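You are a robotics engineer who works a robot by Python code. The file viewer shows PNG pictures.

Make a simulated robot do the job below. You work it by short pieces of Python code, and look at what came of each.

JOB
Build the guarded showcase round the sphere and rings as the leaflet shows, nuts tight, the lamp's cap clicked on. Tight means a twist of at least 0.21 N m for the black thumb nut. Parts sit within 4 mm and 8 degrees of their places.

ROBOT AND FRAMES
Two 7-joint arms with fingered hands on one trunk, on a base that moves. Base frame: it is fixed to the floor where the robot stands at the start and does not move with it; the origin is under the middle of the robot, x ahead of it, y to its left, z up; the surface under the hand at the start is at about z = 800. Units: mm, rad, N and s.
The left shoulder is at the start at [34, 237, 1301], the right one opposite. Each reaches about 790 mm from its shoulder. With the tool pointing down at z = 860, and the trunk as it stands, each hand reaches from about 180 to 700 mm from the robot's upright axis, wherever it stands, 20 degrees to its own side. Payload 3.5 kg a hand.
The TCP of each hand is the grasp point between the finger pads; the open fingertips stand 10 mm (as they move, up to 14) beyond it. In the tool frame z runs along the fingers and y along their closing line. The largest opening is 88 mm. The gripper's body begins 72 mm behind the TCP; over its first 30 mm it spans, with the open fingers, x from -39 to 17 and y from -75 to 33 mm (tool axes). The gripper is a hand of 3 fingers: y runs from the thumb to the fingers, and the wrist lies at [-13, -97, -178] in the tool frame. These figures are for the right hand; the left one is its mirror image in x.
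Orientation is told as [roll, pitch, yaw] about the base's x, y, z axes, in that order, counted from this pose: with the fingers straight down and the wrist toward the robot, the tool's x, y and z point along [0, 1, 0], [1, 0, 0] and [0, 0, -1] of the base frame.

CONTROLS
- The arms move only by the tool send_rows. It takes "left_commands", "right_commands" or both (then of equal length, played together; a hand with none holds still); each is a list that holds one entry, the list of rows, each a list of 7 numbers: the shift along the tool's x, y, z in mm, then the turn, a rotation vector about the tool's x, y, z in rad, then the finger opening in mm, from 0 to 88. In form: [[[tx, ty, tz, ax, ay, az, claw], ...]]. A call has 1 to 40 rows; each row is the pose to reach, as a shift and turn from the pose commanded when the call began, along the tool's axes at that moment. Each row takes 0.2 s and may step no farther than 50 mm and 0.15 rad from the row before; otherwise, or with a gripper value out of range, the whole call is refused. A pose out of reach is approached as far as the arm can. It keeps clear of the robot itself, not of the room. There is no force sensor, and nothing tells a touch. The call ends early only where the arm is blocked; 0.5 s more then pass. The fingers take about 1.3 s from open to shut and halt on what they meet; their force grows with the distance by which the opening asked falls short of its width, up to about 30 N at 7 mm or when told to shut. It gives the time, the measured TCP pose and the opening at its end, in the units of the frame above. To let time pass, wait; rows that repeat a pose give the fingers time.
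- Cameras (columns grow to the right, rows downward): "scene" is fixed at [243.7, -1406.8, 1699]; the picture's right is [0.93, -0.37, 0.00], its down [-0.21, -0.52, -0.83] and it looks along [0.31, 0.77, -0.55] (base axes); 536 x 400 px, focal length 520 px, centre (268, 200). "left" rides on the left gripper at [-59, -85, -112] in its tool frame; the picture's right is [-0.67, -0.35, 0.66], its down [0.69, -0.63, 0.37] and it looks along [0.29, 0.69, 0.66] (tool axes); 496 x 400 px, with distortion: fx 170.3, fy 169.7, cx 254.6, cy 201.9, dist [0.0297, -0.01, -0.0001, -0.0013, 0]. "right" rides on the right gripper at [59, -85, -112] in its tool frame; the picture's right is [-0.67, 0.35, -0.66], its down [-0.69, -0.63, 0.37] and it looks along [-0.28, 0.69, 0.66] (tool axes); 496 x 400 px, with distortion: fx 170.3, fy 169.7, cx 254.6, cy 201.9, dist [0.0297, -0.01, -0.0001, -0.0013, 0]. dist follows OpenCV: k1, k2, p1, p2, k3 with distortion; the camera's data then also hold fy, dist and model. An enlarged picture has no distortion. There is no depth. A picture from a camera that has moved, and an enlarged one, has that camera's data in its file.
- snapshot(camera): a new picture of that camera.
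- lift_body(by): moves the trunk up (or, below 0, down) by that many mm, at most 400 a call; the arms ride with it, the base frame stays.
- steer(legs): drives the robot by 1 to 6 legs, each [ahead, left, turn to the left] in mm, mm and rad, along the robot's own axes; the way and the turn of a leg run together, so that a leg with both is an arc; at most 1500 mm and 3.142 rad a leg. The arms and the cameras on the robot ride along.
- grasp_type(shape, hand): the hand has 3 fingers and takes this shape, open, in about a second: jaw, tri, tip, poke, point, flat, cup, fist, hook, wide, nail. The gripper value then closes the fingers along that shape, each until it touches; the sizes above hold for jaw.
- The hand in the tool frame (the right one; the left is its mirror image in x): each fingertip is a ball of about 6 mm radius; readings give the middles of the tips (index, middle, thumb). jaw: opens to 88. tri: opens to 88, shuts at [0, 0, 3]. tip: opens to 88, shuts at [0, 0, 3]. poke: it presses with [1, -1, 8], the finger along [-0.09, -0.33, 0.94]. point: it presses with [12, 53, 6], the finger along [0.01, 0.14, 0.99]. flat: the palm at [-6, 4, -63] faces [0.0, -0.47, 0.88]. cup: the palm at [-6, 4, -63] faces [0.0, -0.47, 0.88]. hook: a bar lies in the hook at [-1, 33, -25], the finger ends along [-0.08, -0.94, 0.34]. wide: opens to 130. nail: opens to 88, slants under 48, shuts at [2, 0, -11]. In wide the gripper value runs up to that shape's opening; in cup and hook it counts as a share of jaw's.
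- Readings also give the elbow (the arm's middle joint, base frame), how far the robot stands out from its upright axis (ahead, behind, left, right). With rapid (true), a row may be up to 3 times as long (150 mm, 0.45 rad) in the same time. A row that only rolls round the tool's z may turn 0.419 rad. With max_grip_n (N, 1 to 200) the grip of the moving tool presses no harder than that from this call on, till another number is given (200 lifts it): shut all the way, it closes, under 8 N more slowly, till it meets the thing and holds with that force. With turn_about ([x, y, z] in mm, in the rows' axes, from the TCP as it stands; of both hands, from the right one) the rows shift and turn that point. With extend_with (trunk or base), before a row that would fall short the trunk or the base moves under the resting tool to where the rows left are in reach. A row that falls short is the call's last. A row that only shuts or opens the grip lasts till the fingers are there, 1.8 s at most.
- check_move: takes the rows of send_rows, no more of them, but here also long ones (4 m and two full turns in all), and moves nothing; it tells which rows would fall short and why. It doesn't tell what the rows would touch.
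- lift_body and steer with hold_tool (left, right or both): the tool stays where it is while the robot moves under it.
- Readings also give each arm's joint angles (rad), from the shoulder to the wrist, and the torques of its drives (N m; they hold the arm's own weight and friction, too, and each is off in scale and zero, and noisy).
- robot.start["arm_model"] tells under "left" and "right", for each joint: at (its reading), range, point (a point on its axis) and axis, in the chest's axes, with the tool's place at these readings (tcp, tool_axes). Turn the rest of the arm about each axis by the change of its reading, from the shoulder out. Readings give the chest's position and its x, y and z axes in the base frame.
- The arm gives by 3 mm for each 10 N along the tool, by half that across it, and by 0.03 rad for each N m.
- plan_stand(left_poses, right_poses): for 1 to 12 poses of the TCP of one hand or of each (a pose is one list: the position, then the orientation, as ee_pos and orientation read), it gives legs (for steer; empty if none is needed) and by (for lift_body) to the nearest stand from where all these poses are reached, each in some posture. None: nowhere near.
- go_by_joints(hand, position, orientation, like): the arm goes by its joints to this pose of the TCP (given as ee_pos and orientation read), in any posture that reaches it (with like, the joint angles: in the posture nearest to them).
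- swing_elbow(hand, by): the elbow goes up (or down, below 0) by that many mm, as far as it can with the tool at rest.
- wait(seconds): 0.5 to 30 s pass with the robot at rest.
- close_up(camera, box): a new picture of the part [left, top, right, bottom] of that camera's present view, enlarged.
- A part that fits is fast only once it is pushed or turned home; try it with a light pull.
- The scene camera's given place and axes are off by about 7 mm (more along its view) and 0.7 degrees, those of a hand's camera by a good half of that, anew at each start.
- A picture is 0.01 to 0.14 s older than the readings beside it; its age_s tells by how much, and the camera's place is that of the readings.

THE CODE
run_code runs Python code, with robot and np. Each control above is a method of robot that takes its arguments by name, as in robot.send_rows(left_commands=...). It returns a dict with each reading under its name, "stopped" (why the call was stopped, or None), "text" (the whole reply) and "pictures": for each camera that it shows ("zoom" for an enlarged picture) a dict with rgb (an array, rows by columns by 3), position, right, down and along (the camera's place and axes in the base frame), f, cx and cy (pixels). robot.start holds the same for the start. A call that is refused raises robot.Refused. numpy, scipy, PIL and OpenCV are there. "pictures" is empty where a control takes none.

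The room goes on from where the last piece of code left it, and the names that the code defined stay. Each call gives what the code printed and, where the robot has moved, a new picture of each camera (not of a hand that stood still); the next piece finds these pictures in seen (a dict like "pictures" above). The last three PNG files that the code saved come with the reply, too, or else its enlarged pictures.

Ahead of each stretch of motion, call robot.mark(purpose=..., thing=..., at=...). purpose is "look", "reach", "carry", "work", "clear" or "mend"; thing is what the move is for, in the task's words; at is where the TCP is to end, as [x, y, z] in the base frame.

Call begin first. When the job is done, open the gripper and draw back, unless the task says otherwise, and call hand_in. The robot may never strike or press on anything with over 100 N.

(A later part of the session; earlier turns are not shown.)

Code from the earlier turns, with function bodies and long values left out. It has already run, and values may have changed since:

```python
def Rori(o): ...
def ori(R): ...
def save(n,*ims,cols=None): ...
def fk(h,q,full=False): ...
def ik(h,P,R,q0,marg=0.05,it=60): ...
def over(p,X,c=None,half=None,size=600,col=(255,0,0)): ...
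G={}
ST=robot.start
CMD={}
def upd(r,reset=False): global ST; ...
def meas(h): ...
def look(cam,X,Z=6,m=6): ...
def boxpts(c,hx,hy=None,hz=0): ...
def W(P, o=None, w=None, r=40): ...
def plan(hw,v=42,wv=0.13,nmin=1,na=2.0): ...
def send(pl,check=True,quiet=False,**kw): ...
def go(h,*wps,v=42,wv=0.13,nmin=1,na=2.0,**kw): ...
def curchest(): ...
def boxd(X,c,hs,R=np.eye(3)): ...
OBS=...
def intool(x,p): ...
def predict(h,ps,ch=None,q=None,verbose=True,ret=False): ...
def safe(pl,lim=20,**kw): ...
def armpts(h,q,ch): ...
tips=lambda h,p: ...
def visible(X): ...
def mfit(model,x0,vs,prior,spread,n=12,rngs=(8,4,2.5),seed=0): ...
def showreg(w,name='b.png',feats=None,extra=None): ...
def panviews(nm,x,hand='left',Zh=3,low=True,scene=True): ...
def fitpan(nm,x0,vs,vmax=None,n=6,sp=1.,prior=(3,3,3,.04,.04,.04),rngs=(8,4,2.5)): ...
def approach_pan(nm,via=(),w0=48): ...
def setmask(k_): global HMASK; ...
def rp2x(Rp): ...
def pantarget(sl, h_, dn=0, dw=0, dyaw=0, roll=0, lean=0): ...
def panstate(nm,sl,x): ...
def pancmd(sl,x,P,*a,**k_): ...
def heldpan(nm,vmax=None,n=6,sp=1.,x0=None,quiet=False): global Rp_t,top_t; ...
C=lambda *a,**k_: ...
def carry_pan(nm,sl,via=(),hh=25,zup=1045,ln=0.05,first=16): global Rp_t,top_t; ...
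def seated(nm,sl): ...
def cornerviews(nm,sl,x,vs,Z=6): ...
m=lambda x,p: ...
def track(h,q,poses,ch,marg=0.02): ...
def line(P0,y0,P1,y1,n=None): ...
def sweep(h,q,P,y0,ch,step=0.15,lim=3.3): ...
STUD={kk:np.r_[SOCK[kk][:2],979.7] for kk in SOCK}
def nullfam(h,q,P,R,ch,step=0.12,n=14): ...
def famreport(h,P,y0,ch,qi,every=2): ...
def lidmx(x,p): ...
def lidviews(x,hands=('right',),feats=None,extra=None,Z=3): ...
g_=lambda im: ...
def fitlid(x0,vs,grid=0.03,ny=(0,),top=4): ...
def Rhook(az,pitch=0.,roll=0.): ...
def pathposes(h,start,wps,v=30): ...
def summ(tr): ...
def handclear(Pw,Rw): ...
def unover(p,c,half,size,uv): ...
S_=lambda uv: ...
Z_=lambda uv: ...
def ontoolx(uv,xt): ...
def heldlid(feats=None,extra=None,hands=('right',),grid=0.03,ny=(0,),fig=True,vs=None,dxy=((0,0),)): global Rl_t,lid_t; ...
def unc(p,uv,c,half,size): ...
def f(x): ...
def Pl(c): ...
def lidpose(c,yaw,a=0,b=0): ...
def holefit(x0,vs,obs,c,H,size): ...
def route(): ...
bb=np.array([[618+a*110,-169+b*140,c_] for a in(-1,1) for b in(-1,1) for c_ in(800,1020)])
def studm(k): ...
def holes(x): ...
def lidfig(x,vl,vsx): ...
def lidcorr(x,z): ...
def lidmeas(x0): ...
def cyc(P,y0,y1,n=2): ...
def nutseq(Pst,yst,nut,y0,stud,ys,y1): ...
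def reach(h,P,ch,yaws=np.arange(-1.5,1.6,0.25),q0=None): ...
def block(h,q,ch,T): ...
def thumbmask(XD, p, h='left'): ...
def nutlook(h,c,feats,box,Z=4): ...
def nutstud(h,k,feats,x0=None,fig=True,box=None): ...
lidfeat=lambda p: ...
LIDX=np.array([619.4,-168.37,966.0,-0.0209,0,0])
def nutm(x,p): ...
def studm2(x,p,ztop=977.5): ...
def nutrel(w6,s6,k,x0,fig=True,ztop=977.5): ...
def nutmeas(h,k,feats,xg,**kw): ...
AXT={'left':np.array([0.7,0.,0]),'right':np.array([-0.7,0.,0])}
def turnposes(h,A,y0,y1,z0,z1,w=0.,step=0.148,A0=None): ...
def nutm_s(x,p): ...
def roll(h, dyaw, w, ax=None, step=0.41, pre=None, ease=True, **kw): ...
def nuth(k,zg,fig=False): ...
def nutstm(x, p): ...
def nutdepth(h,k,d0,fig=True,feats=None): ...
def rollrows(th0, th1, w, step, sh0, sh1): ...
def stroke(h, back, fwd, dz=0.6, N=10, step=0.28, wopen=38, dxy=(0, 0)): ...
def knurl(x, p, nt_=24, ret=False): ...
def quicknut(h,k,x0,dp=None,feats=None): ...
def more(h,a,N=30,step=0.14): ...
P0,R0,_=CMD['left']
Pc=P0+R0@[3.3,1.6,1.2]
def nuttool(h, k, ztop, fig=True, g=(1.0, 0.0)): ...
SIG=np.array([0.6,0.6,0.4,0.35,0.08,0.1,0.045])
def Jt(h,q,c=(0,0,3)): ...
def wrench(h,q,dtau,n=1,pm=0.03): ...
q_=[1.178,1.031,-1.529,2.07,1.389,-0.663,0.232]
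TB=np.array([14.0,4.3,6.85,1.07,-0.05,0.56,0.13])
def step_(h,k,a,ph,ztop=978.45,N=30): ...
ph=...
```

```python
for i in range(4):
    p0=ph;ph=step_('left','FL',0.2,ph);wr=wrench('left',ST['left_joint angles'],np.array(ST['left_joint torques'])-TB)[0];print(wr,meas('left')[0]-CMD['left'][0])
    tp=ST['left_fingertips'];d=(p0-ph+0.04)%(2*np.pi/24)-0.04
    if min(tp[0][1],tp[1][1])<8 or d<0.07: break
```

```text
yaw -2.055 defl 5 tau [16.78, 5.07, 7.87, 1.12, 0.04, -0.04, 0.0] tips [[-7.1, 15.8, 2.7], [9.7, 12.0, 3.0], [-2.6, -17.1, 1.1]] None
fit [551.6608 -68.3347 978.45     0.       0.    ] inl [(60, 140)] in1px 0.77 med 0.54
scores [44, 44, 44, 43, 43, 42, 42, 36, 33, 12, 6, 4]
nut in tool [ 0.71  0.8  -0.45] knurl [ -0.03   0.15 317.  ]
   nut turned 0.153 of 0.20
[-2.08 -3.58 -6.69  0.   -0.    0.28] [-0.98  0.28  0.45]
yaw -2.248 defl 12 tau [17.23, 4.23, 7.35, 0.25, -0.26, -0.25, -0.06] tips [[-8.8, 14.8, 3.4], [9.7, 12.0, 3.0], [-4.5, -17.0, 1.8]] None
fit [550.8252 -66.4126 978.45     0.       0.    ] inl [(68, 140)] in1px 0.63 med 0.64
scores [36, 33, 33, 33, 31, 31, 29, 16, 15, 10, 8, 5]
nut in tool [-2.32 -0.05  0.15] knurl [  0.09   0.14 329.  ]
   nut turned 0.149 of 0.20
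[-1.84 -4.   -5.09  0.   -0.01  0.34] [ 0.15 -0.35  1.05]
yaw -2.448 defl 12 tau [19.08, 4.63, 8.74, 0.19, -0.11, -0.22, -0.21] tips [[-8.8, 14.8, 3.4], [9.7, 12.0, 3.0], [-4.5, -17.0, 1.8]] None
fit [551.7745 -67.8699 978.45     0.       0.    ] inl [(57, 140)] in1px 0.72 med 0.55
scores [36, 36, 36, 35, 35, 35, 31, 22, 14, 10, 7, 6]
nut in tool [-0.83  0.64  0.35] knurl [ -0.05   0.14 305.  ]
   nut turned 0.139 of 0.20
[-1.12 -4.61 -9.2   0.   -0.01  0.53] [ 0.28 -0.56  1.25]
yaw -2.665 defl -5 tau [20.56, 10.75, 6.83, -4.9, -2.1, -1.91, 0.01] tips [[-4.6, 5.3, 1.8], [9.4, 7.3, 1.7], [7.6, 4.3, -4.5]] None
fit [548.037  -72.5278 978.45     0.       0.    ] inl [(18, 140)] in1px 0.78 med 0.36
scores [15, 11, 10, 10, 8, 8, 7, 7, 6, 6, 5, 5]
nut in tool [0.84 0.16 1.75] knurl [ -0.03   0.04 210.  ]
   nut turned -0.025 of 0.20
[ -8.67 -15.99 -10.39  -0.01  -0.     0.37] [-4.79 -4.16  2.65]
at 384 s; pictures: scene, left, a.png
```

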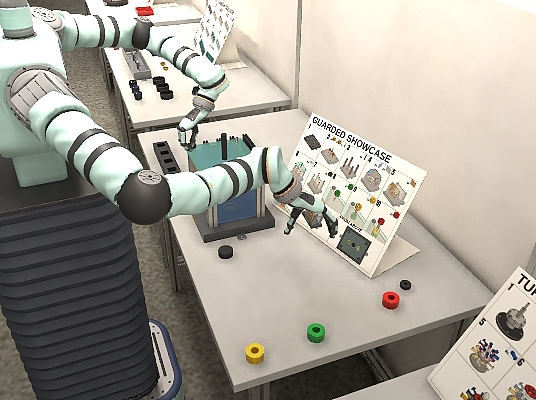

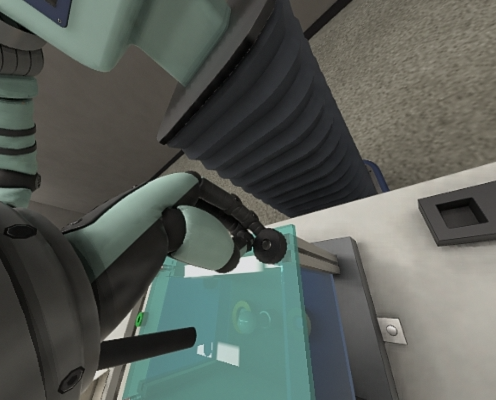

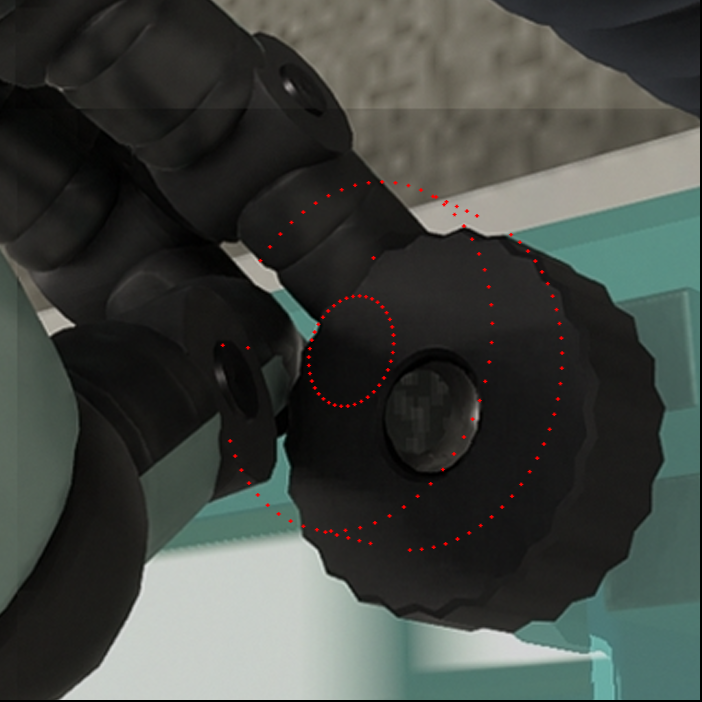

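```python
robot.mark(purpose='clear',thing='thumb nut',at=[551,-67,1000])
P0,R0,_=CMD['left']
send({'left':[(P0+[-1,-1,3],R0,10.),(P0+[-1,-1,7],R0,22.),(P0+[0,0,13],R0,36.),(P0+[0,0,22],R0,40.)]})
y,w6,s6=nutdepth('left','FL',-1.45)
print(knurl(y,w6))
sv=look('scene',np.vstack([bb,[618,-169,1100]]));save('b.png',over(sv,visible(lidmx(LIDX,sv)[0]),c=LIDX[:3],half=300,size=900))
```

```text
4 rows
t 384.9 stopped None base [180.6, -151.2, 0.002] chest [160.7, -152.9, 1294.6]
left [552.0, -69.2, 1000.5] [0.0, -0.002, -2.664] w 36.3 | meas-cmd [-0.59 -1.66  0.95] [-0.92  1.77 -4.  ] 
   elbow [490.5, 200.6, 1256.2] q [1.285, 0.721, -1.426, 1.56, 2.571, -1.62, -1.232] 
   tau [17.5, 3.76, 7.22, -0.28, 0.17, 0.1, 0.09] tips [[-4.7, 25.9, 3.0], [8.7, 24.7, 2.7], [0.4, -26.5, 2.5]]
regp left [-0.61  1.65 -0.66 -1.44  3.23 -0.49] inliers 201
fit [550.3507 -66.971  978.2309   0.0011  -0.02  ] inl [(85, 140), (113, 140)] in1px 0.79 med 0.40
scores [153, 153, 152, 151, 150, 149, 148, 147]
depth -1.2692218514535842 [(59, np.float64(-1.39)), (59, np.float64(-1.33)), (59, np.float64(-1.3)), (60, np.float64(-1.27)), (59, np.float64(-1.33))] nut [550.35 -66.97 978.23] [  1.14 -20.  ] in tool [-0.92  0.11 21.9 ]
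(np.float64(-0.0009111426478758891), np.float64(0.16211863506237137), 538)
at 385 s; pictures: scene, left, a.png, b.png
```

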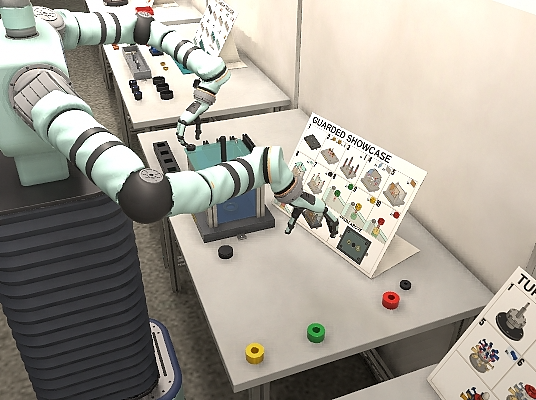

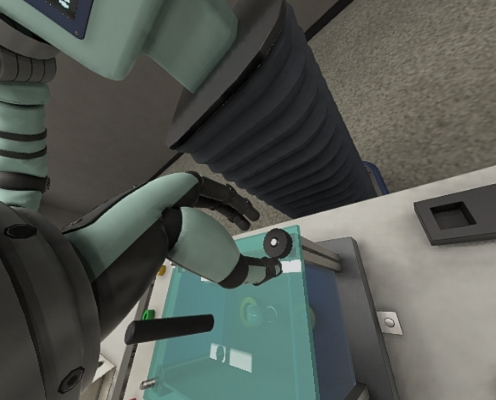

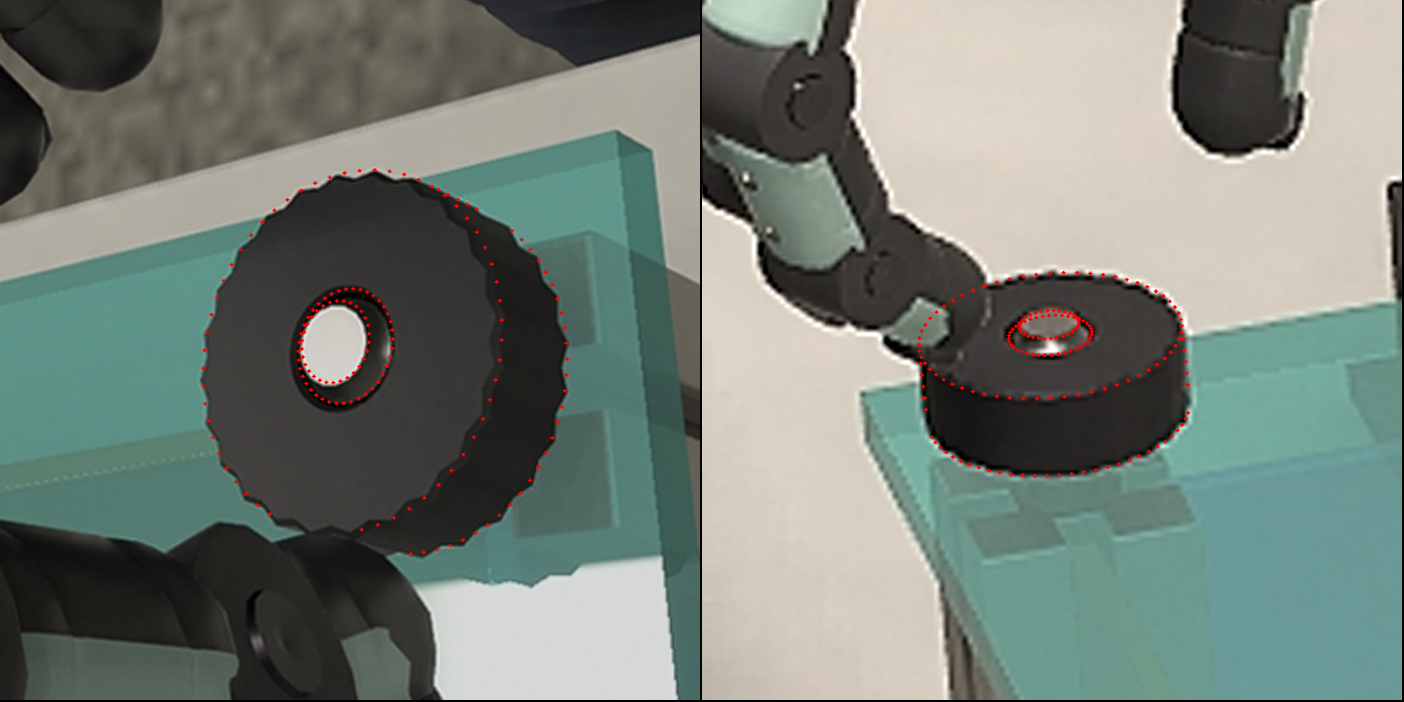

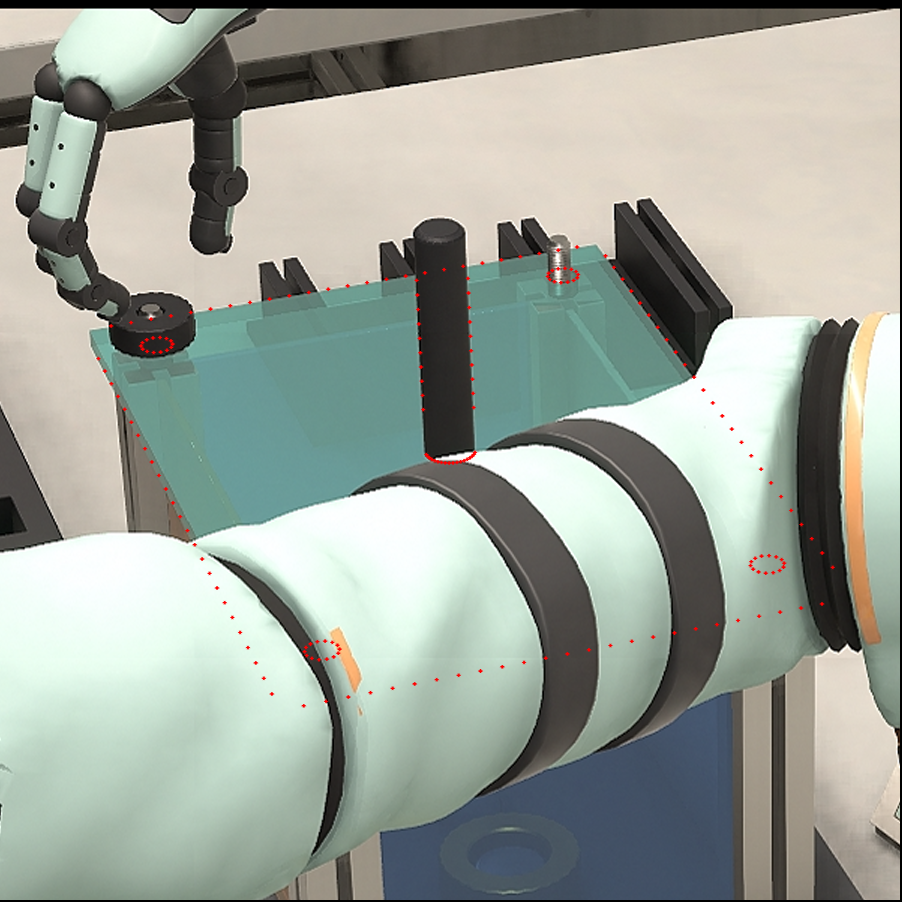

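```python
print(wrench('left',[1.25,0.78,-1.43,1.65,2.5,-1.4,-1.1],np.array([19.08,4.63,8.74,0.19,-0.11,-0.22,-0.21])-np.array([17.3,3.76,7.22,0.,0.15,0.2,0.11])))
ch=curchest();c,Rc=ch;ql=np.array(ST['left_joint angles'])
OBS['nutFL']=([550.4,-67.4,973],[14,14,7],np.eye(3))
Rn=Rori([0,0,-0.1]);Pn2=np.r_[G['nut2'][:2],810.8]-Rn@[0.3,0,0]
def jpath(h,q0,q1,ch,n=9):
    c,Rc=ch;m=999
    for s in np.linspace(0,1,n):
        a=q0+(q1-q0)*s;p_,R_=fk(h,a,True)[:2];X,rr,e=armpts(h,a,ch);P=c+Rc@p_;R=Rc@R_
        hp=np.array([P+R@[a_,b_,c2] for a_ in(-20,20) for b_ in(-38,0,38) for c2 in(-60,-25,10)])
        print('   ',P.round(),ori(R),e.round(),'arm %.0f hand %.0f'%(min((boxd(X,*o)-rr).min() for o in OBS.values()),min(boxd(hp,*o).min() for o in OBS.values())))
Ppre=Pn2+[0,0,90]
q1,ok=ik('left',Rc.T@(Ppre-c),Rc.T@Rn,[0.5,0.8,-0.8,1.7,0.7,-1.2,1.2])
for qq in nullfam('left',q1,Ppre,Rn,ch,step=0.08)[10:20]:
    a=line(Ppre,-0.1,Pn2,-0.1)+line(Pn2,-0.1,Pn2+[0,0,195],0.0)+line(Pn2+[0,0,195],0.,STUD['BL']+[0,0,22],0.6)+line(STUD['BL']+[0,0,22],0.6,STUD['BL'],0.9)+cyc(STUD['BL'],0.9,-2.1,2)
    tr=track('left',qq,a,ch);print(armpts('left',qq,ch)[2].round(),qq,summ(tr),tr[-1][6].round(),tr[-1][0],'min q4 %.2f'%min(t[0][3] for t in tr))
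```

```text
(array([ 0.21, -2.73, -4.04,  0.  ,  0.  ,  0.41]), array([0.72, 0.69, 1.17, 0.03, 0.03, 0.07]))
[ 403.  291. 1184.] [ 0.81  0.96 -1.24  1.72  0.78 -1.04  1.46] ok 1 lim 0.09 obs 36 col 174 chest 238 jump 0.25 [ 511.  114. 1240.] [ 1.33  0.43 -1.48  1.41  1.57 -2.07  2.91] min q4 0.84
[ 393.  290. 1167.] [ 0.74  0.93 -1.13  1.72  0.78 -1.08  1.39] ok 1 lim 0.09 obs 36 col 156 chest 234 jump 0.23 [ 505.  117. 1220.] [ 1.26  0.42 -1.38  1.41  1.53 -2.16  2.91] min q4 0.84
[ 382.  287. 1150.] [ 0.67  0.89 -1.02  1.72  0.79 -1.12  1.32] ok 1 lim 0.10 obs 36 col 134 chest 230 jump 0.21 [ 498.  118. 1200.] [ 1.19  0.4  -1.27  1.41  1.48 -2.25  2.9 ] min q4 0.84
[ 372.  281. 1132.] [ 0.6   0.85 -0.91  1.71  0.79 -1.17  1.25] ok 1 lim 0.12 obs 36 col 108 chest 224 jump 0.20 [ 490.  117. 1180.] [ 1.11  0.37 -1.17  1.41  1.43 -2.33  2.88] min q4 0.84
[ 361.  274. 1115.] [ 0.53  0.8  -0.8   1.71  0.78 -1.21  1.17] ok 1 lim 0.15 obs 36 col 83 chest 218 jump 0.19 [ 479.  112. 1157.] [ 1.03  0.33 -1.05  1.41  1.36 -2.42  2.85] min q4 0.84
[ 351.  264. 1097.] [ 0.47  0.74 -0.7   1.71  0.78 -1.26  1.1 ] ok 1 lim 0.21 obs 36 col 62 chest 212 jump 0.18 [ 463.  101. 1131.] [ 0.94  0.26 -0.9   1.4   1.23 -2.51  2.79] min q4 0.84
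[ 341.  251. 1080.] [ 0.42  0.67 -0.6   1.71  0.76 -1.3   1.02] ok 1 lim 0.31 obs 36 col 45 chest 205 jump 0.17 [ 443.   82. 1104.] [ 0.84  0.16 -0.73  1.4   1.04 -2.55  2.66] min q4 0.84
[ 331.  236. 1064.] [ 0.37  0.59 -0.5   1.7   0.74 -1.34  0.94] ok 1 lim 0.31 obs 36 col 31 chest 198 jump 0.16 [ 424.   59. 1086.] [ 0.76  0.06 -0.58  1.39  0.82 -2.53  2.5 ] min q4 0.84
[ 322.  218. 1050.] [ 0.34  0.51 -0.41  1.7   0.72 -1.38  0.86] ok 1 lim 0.24 obs 36 col 21 chest 191 jump 0.14 [ 408.   38. 1075.] [ 0.71 -0.04 -0.46  1.39  0.6  -2.46  2.33] min q4 0.84
[ 315.  198. 1037.] [ 0.3   0.43 -0.32  1.7   0.69 -1.42  0.77] ok 1 lim 0.18 obs 36 col 11 chest 185 jump 0.13 [ 395.   17. 1070.] [ 0.67 -0.12 -0.36  1.39  0.39 -2.38  2.18] min q4 0.83
at 385 s; pictures: none, as the robot has not moved
```

```python
q1=np.array([0.6,0.85,-0.91,1.71,0.79,-1.17,1.25]);q1,ok=ik('left',Rc.T@(Ppre-c),Rc.T@Rn,q1)
jpath('left',ql,q1,ch)
P0,R0,_=CMD['left']
wps=[W(P0+[5,15,12],-2.5,42,15),W([620,50,1000],-1.4,42,70),W(Pn2+[0,0,110],-0.3,42,40),W(Pn2+[0,0,40],Rn,42)]
pl=plan({'left':wps},v=42,wv=0.145);qe=predict('left',pl['left']);print(len(pl['left']))
a=line(Pn2+[0,0,40],-0.1,Pn2,-0.1)+line(Pn2,-0.1,Pn2+[0,0,195],0.0)+line(Pn2+[0,0,195],0.,STUD['BL']+[0,0,22],0.6)+line(STUD['BL']+[0,0,22],0.6,STUD['BL'],0.75)+cyc(STUD['BL'],0.75,-2.2,6)
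tr=track('left',qe,a,ch);print(summ(tr),tr[-1][6].round(),tr[-1][0],'min q4 %.2f'%min(t[0][3] for t in tr))
```

```text
[ 549.  -68. 1003.] [ 0.    0.   -2.66] [ 493.  199. 1258.] arm 74 hand 14
    [562. -50. 979.] [-0.1   0.14 -2.38] [ 483.  211. 1238.] arm 50 hand -2
    [575. -33. 958.] [-0.13  0.27 -2.08] [ 472.  222. 1219.] arm 32 hand -5
    [588. -18. 940.] [-0.1   0.36 -1.74] [ 459.  233. 1201.] arm 24 hand 1
    [603.  -4. 924.] [-0.02  0.4  -1.38] [ 444.  243. 1184.] arm 17 hand -1
    [619.  11. 912.] [ 0.05  0.36 -1.02] [ 428.  253. 1169.] arm 27 hand 7
    [636.  27. 903.] [ 0.09  0.27 -0.68] [ 410.  263. 1155.] arm 47 hand 28
    [654.  45. 899.] [ 0.08  0.14 -0.38] [ 392.  273. 1143.] arm 54 hand 58
    [672.  65. 901.] [ 0.   0.  -0.1] [ 372.  282. 1133.] arm 55 hand 72
left end elbow [ 409.65  274.48 1168.94] q [ 0.82  0.88 -1.36  1.58  0.64 -0.9   1.51] bad [] column 201 
   near: {'postFL': (44, 19, 'cam'), 'case': (56, 19, 'cam'), 'lid': (38, 19, 'cam'), 'nutFL': (42, 19, 'cam')}
20
ok 1 lim 0.17 obs 36 col 188 chest 241 jump 0.56 [ 519.  107. 1297.] [ 1.54  0.46 -1.78  1.49  1.57 -1.71  2.78] min q4 0.75
at 385 s; pictures: none, as the robot has not moved
```

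```python
robot.mark(purpose='reach',thing='thumb nut',at=[float(v) for v in Pn2])
wps=[W(P0+[5,15,10],-2.5,42,15),W([630,55,1005],-1.4,42,70),W(Pn2+[0,5,150],-0.45,42)]
pl=plan({'left':wps},v=42,wv=0.148);safe(pl,lim=15)
ql=np.array(ST['left_joint angles']);ch=curchest();c,Rc=ch;Ppre=Pn2+[0,0,35]
q1=track('left',np.array([0.55,0.81,-0.83,1.71,0.785,-1.2,1.19]),line(Pn2+[0,0,90],-0.1,Ppre,-0.1),ch)[-1][0];jpath('left',ql,q1,ch,6)
```

```text
left end elbow [ 418.45  308.11 1276.83] q [ 1.15  1.15 -1.56  1.8   1.01 -0.66  1.04] bad [] column 231 
   near: {}
17 rows
t 388.7 stopped None base [180.5, -151.2, 0.002] chest [161.3, -152.2, 1292.7]
left [672.3, 69.9, 962.3] [-0.004, 0.001, -0.451] w 40.4 | meas-cmd [ 0.38 -0.21  1.5 ] [-3.17  2.64 -1.  ] 
   elbow [417.8, 310.2, 1279.8] q [1.161, 1.159, -1.559, 1.813, 1.021, -0.661, 1.044] 
   tau [15.35, 5.02, 6.87, -0.36, -0.06, 0.26, 0.12] tips [[-5.0, 27.2, 3.7], [9.5, 26.0, 3.4], [0.4, -26.5, 2.5]]
    [671.  71. 964.] [-0.   -0.   -0.45] [ 418.  311. 1278.] arm 128 hand 88
    [678.  55. 944.] [ 0.01 -0.02 -0.44] [ 419.  302. 1242.] arm 101 hand 73
    [683.  45. 923.] [ 0.01 -0.03 -0.39] [ 414.  293. 1204.] arm 75 hand 65
    [685.  42. 901.] [ 0.01 -0.04 -0.32] [ 402.  283. 1166.] arm 54 hand 64
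    [682.  49. 875.] [ 0.   -0.03 -0.22] [ 384.  272. 1130.] arm 41 hand 61
    [672.  65. 846.] [ 0.  -0.  -0.1] [ 359.  260. 1097.] arm 38 hand 36
at 389 s; pictures: scene, left
```

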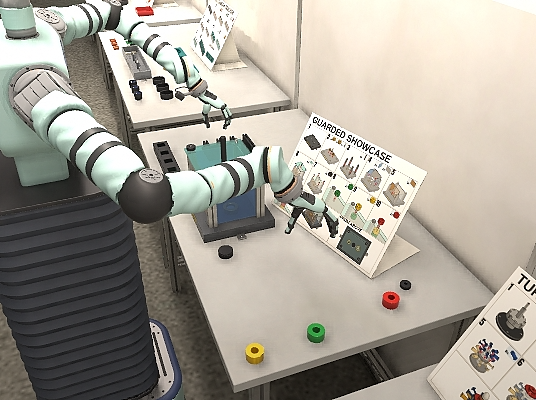

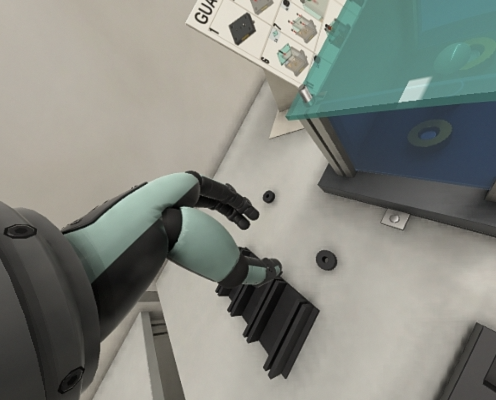

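```python
Ppre=Pn2+[0,0,50];q1=track('left',q1,[(Ppre,Rn)],ch)[-1][0]
r=robot.go_by_joints(hand='left',position=[float(v) for v in Ppre],orientation=[0,0,-0.1],like=[float(v) for v in q1]);upd(r);CMD['left']=[Ppre.copy(),Rn,42.]
def seenut(h,c,ztop,fig=True,sp=2.0):
    w6=look(h,boxpts(np.r_[c[:2],ztop-4],28,28,12),Z=6);w6['dp']=np.zeros(6)
    x=mfit(nutm,np.r_[c[:2],ztop,0,0],[w6],[4,4,0,0,0],np.array([sp,sp,0,0,0]),n=12,rngs=(12,7,4,2.5));print('nut',x[:3],'in tool',intool(x,w6)[0])
    if fig: save('a.png',over(w6,np.vstack([visible(nutm(x,w6)[0]),tips(h,w6)]),c=x[:3],half=190,size=600))
    return x,w6
x,w6=seenut('left',G['nut2'],812.6)
Pc=np.r_[x[:2],811.0]-Rn@[0.0,0.3,0]+[0.5,1.0,-0.5]
go('left',W(Pc,Rn,38),v=20)
x,w6=seenut('left',x,812.6)
```

```text
fit [671.1039  63.878  812.6      0.       0.    ] inl [(96, 140)] in1px 0.78 med 0.46
scores [73, 68, 66, 66, 66, 66, 63, 57, 28, 19, 19, 14]
nut [671.1   63.88 812.6 ] in tool [-2.4  -1.03 49.01]
4 rows
t 391.4 stopped None base [180.5, -151.2, 0.002] chest [161.1, -152.6, 1292.6]
left [671.1, 64.6, 811.2] [-0.006, -0.002, -0.102] w 38.7 | meas-cmd [-0.21 -0.31  0.7 ] [-6.17 -1.38 -2.01] 
   elbow [352.3, 244.2, 1081.0] q [0.476, 0.674, -0.86, 1.461, 0.581, -0.951, 1.091] 
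   tau [12.18, 4.57, 5.91, 3.02, -0.21, 0.36, 0.13] tips [[-5.3, 25.2, 2.6], [8.9, 24.9, 2.5], [0.0, -26.0, 3.1]]
fit [672.8003  65.549  812.6      0.       0.    ] inl [(92, 140)] in1px 0.75 med 0.50
scores [69, 68, 68, 66, 65, 20, 15, 15, 11, 8, 6, 5]
nut [672.8   65.55 812.6 ] in tool [ 1.11  1.6  -1.4 ]
at 391 s; pictures: scene, left, a.png
```

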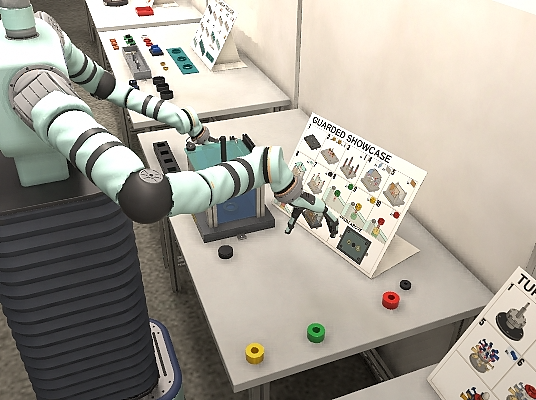

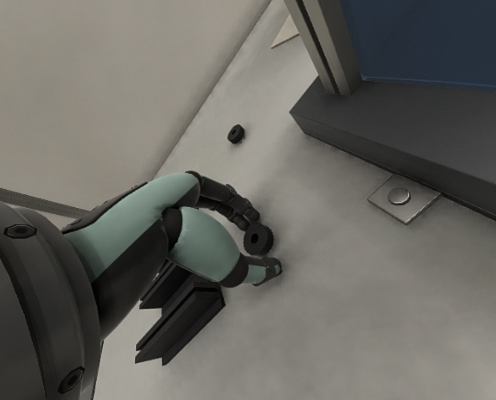

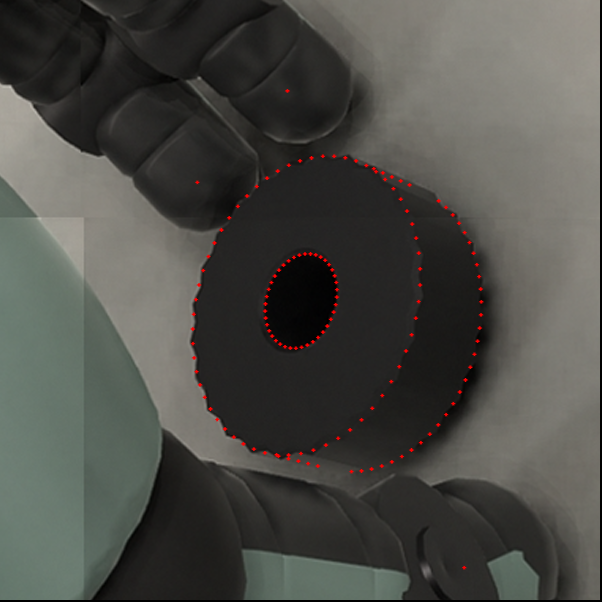

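```python
send({'left':[(Pc,Rn,0.)]},max_grip_n=6)
x,w6=seenut('left',x,812.6);nt=intool(x,w6)[0]
assert abs(nt[0]-0.5)<2.2 and ST['left_width']>18
Rs=Rori([0,0,0.75]);Ph_=STUD['BL']+[0,0,12.5+8]-Rs@nt
robot.mark(purpose='carry',thing='thumb nut',at=[float(v) for v in Ph_-[0,0,18]])
pl=plan({'left':[W(Pc+[0,0,25],Rn,0,10),W(Pc+[4,-5,207],0.05,0,70),W(Ph_+[0,20,12],0.7,0,20),W(Ph_,Rs,0)]},v=36,wv=0.14,na=3)
safe(pl,lim=15,max_grip_n=6)
FBL=['plate','FL','BL','BR',lidfeat]
w,w6,s6=nutstud('left','BL',FBL);showreg(w,feats=FBL)
P,R=meas('left');x,sx=nutrel(w6,s6,'BL',np.r_[P+R@nt,0,0])
```

```text
1 rows
t 392.8 stopped None base [180.5, -151.2, 0.002] chest [161.2, -152.6, 1292.5]
left [671.2, 64.7, 811.2] [-0.003, -0.001, -0.102] w 21.9 | meas-cmd [-0.11 -0.21  0.7 ] [-3.09 -0.69 -2.  ] 
   elbow [352.3, 244.2, 1081.0] q [0.476, 0.674, -0.86, 1.461, 0.581, -0.951, 1.091] 
   tau [12.42, 4.47, 6.08, 3.26, -0.22, 0.36, 0.14] tips [[-5.2, 15.9, 3.0], [9.8, 16.7, 3.2], [0.7, -18.8, 2.0]]
fit [672.637  66.786 812.6     0.      0.   ] inl [(76, 140)] in1px 0.76 med 0.43
scores [61, 60, 60, 59, 57, 57, 57, 57, 15, 12, 8, 5]
nut [672.64  66.79 812.6 ] in tool [ 2.22  1.22 -1.41]
left end elbow [ 442.07   90.06 1100.59] q [ 0.82  0.18 -0.7   1.5   1.01 -2.52  2.48] bad [] column 96 
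   near: {'postFL': (43, 2, 'cam'), 'case': (53, 1, 'cam'), 'rack': (56, 0, 'palm'), 'lid': (37, 1, 'cam'), 'pole': (57, 12, 'W'), 'nutFL': (40, 2, 'cam')}
13 rows
t 395.9 stopped None base [180.5, -151.2, 0.002] chest [162.4, -154.1, 1291.9]
left [689.9, -75.1, 998.4] [0.002, -0.004, 0.75] w 21.8 | meas-cmd [-1.01 -2.31 -0.39] [ 4.19 -1.56  0.  ] 
   elbow [440.5, 87.0, 1097.2] q [0.812, 0.175, -0.684, 1.522, 1.012, -2.555, 2.496] 
   tau [15.42, 0.97, 4.27, 3.34, -0.39, -0.2, 0.12] tips [[-4.0, 14.7, 2.6], [8.3, 17.0, 3.3], [0.7, -18.8, 2.0]]
regp left [-0.73  1.26  1.5   0.74 -3.29  1.2 ] inliers 58
fit [ 686.1086  -71.4584 1000.1581   -0.034    -0.0499] inl [(65, 140), (74, 140)] in1px 0.73 med 0.53
scores [89, 86, 83, 69, 65, 65, 55, 50, 45, 43]
fit [690.3085 -69.501 ] inl [(13, 28), (19, 28)] in1px 1.00 med 0.18
nut top [ 686.11  -71.46 1000.16] tilt [-34.   -49.89] stud [690.31 -69.5 ] nut mouth - stud [-3.58 -2.38  7.98] in tool [ 3.92 -0.86 -0.11]
at 396 s; pictures: scene, left, b.png, a.png
```

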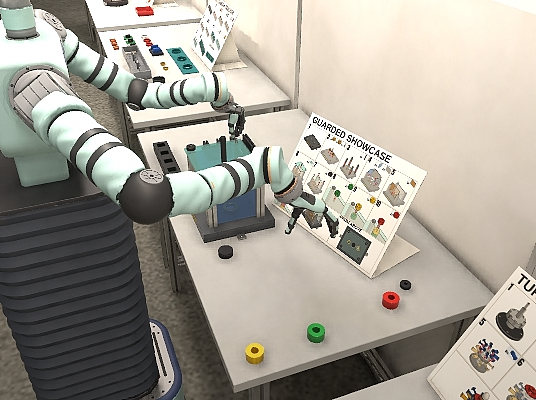

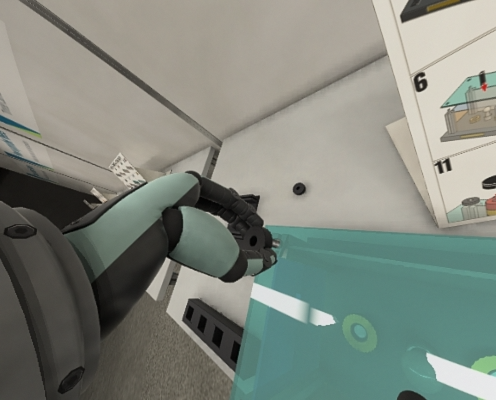

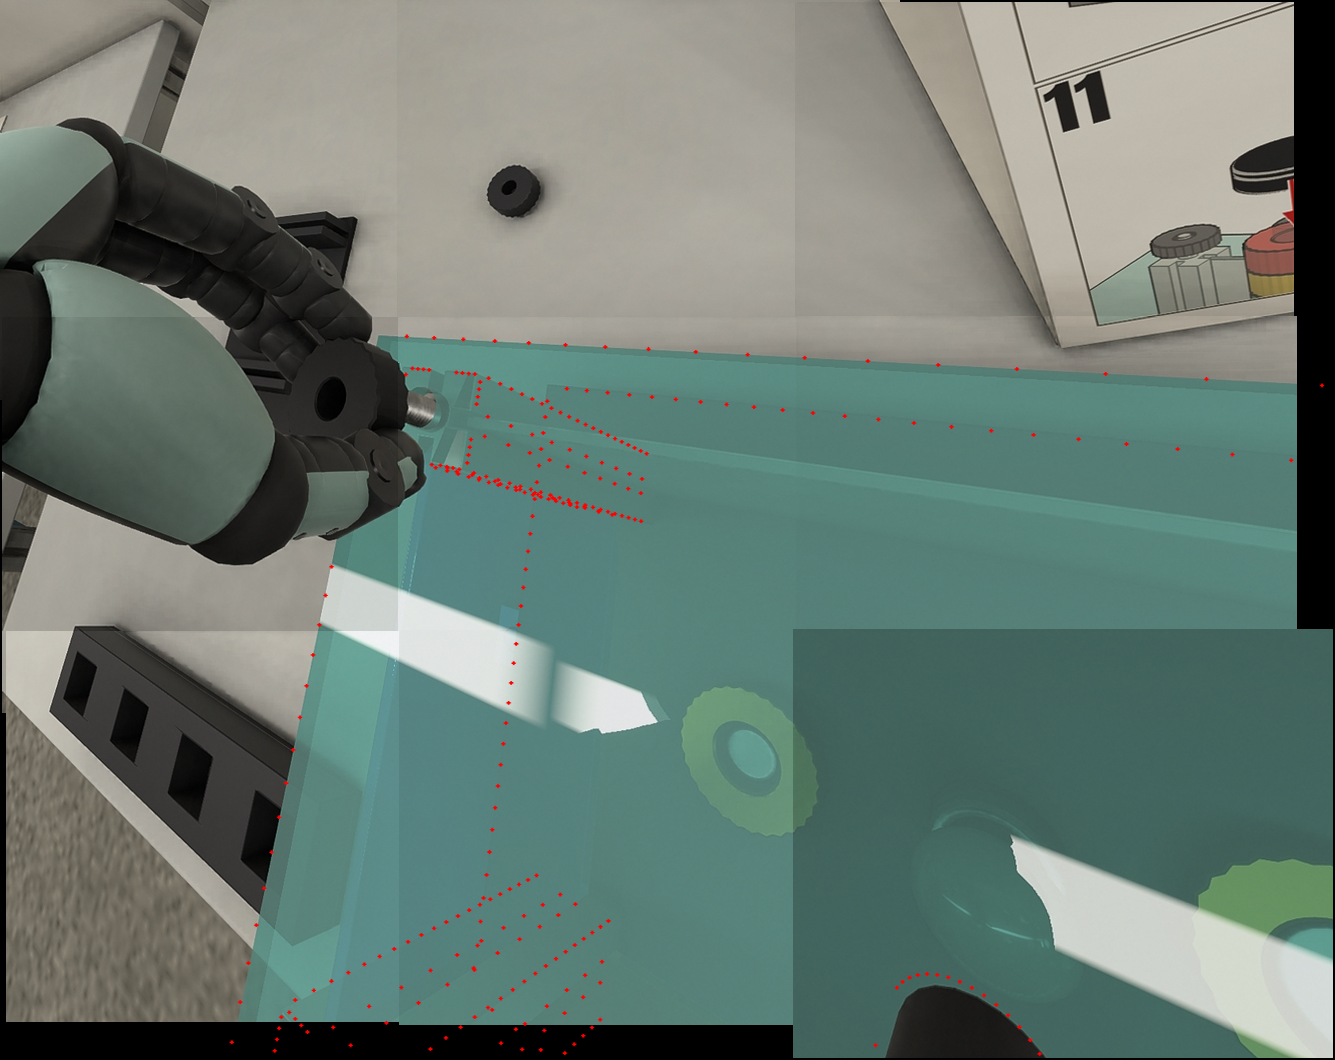

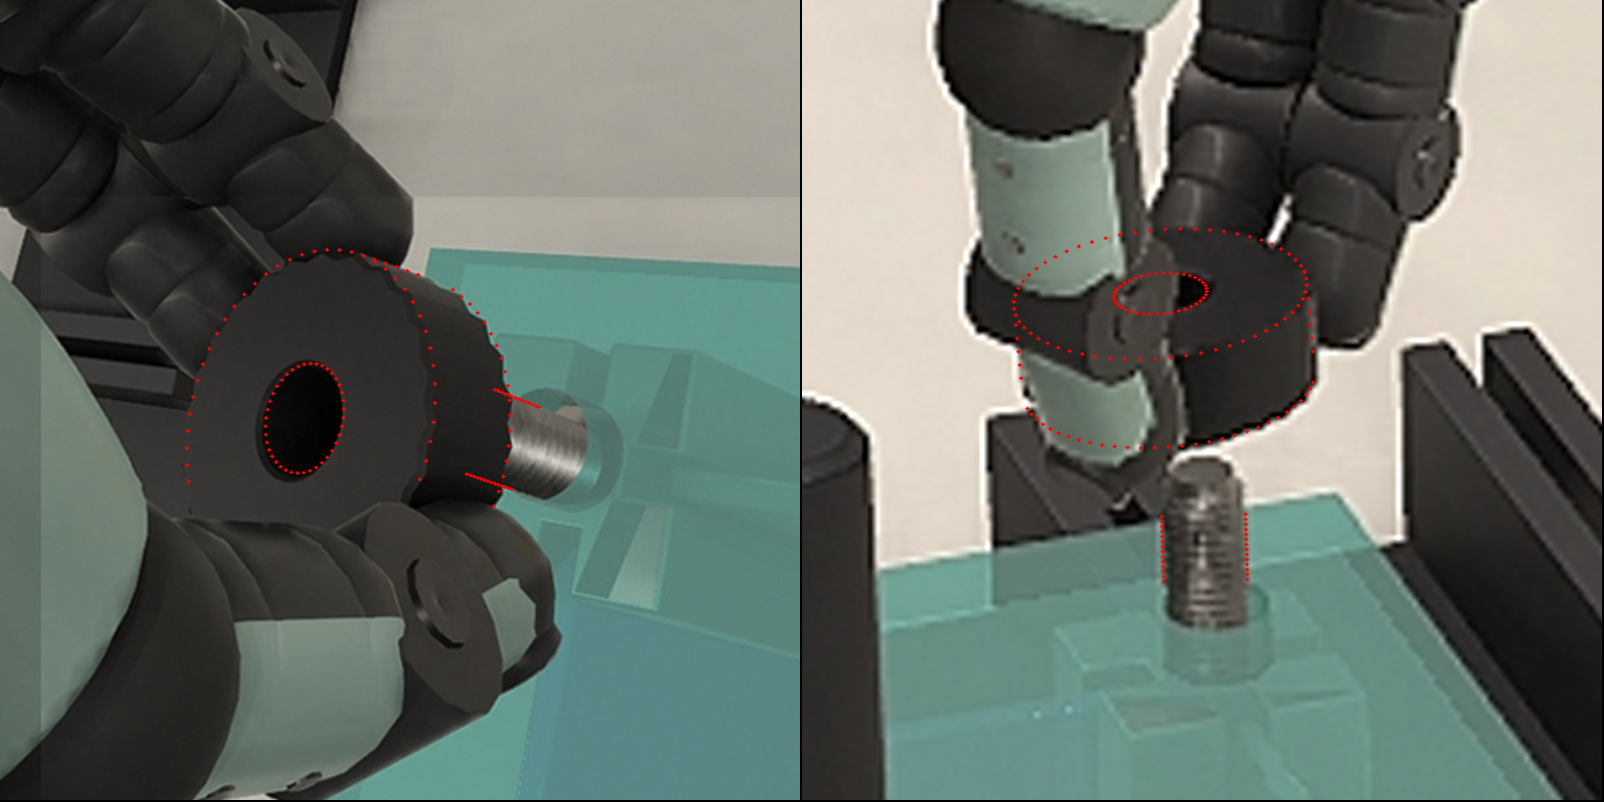

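```python
Pm0=meas('left')[0];want=Pm0+[3.58,2.2,-7.0]
Pc=CMD['left'][0]+[3.5,1.1,-6.8]
go('left',W(Pc,Rs,0),v=6,max_grip_n=6);print('want',want,'got',meas('left')[0])
w,w6,s6=nutstud('left','BL',FBL+['nut3'])
x,sx=nutrel(w6,s6,'BL',x+np.r_[meas('left')[0]-Pm0,0,0],ztop=973)
```

```text
3 rows
t 396.8 stopped None base [180.5, -151.2, 0.002] chest [162.4, -154.0, 1291.9]
left [694.6, -73.0, 990.8] [0.002, -0.002, 0.748] w 20.9 | meas-cmd [ 0.19 -1.31 -1.19] [ 2.83 -0.1  -2.  ] 
   elbow [442.2, 92.6, 1098.9] q [0.824, 0.192, -0.71, 1.491, 0.993, -2.489, 2.47] 
   tau [16.8, 0.97, 4.55, 3.2, -0.38, -0.1, 0.15] tips [[-5.0, 16.0, 2.7], [8.3, 17.0, 3.3], [0.7, -18.8, 2.0]]
want [693.48 -72.9  991.4 ] got [694.6 -73.  990.8]
regp left [-0.96 -0.39  1.81  0.64  2.35  2.97] inliers 130
fit [691.1027 -70.8309 993.3444  -0.0073   0.0084] inl [(72, 140), (93, 140)] in1px 0.83 med 0.47
scores [125, 125, 124, 123, 123, 121, 118, 115, 108, 46]
fit [690.2408 -70.0005] inl [(9, 28), (25, 28)] in1px 0.88 med 0.33
nut top [691.1  -70.83 993.34] tilt [-7.27  8.37] stud [690.24 -70.  ] nut mouth - stud [ 0.76 -0.92  1.15] in tool [ 3.12  0.21 -0.71]
at 397 s; pictures: scene, left, a.png
```

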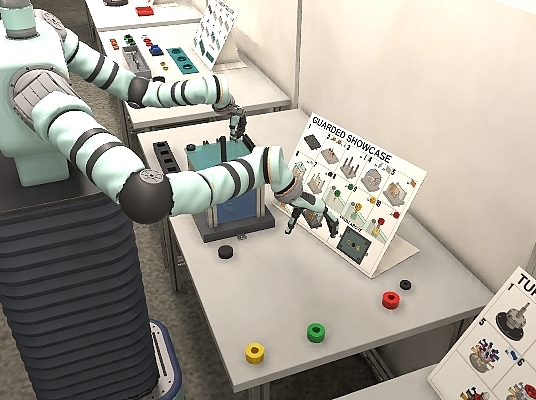

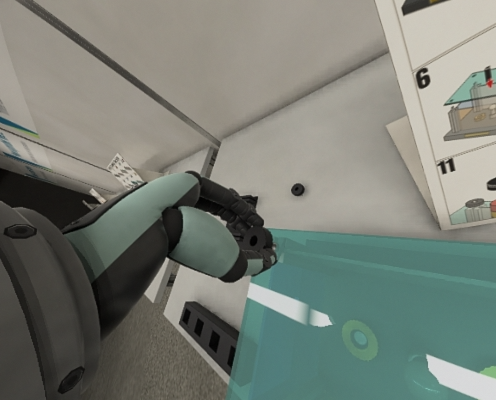

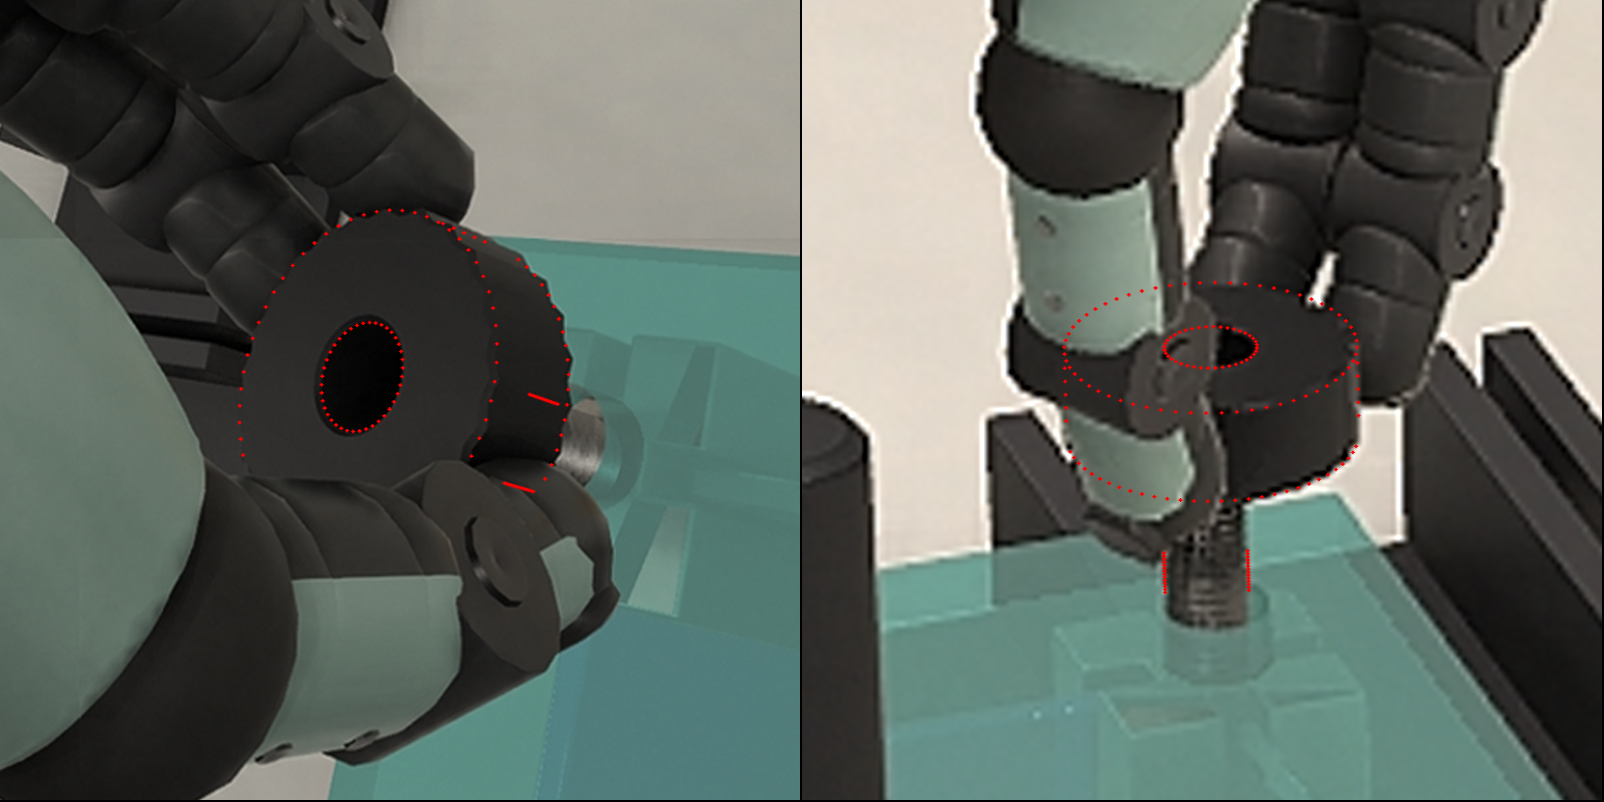

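```python
Pm0=meas('left')[0];P0=CMD['left'][0];d=np.array([-0.7,0.2,0])
send({'left':[(P0+d+[0,0,-z],Rs,0.) for z in(1,3,5.5,8,10.3)]},max_grip_n=6)
w,w6,s6=nutstud('left','BL',FBL+['nut3'])
x,sx=nutrel(w6,s6,'BL',x+np.r_[meas('left')[0]-Pm0,0,0],ztop=968)
```

```text
5 rows
t 398.0 stopped None base [180.5, -151.2, 0.002] chest [160.7, -154.4, 1291.6]
left [693.5, -70.3, 980.8] [0.0, -0.002, 0.748] w 20.9 | meas-cmd [-0.21  1.19 -0.89] [ 1.36 -1.46 -2.  ] 
   elbow [442.3, 97.8, 1101.8] q [0.827, 0.216, -0.75, 1.485, 0.997, -2.442, 2.477] 
   tau [16.01, 1.42, 4.99, 3.36, -0.41, -0.37, 0.16] tips [[-5.9, 14.2, 3.7], [8.3, 17.0, 3.3], [0.7, -18.8, 2.0]]
regp left [ 0.39  1.33  1.15 -0.6   1.46  0.51] inliers 127
fit [690.4723 -68.9195 982.0824   0.007    0.0006] inl [(67, 140), (84, 140)] in1px 0.81 med 0.41
scores [125, 124, 121, 120, 119, 77, 49, 48, 42, 32]
fit [691.8997 -70.866 ] inl [(1, 28), (22, 28)] in1px 0.65 med 0.14
nut top [690.47 -68.92 982.08] tilt [6.95 0.6 ] stud [691.9  -70.87] nut mouth - stud [ -1.43   2.03 -10.12] in tool [ 2.26 -2.27 -0.23]
at 398 s; pictures: scene, left, a.png
```

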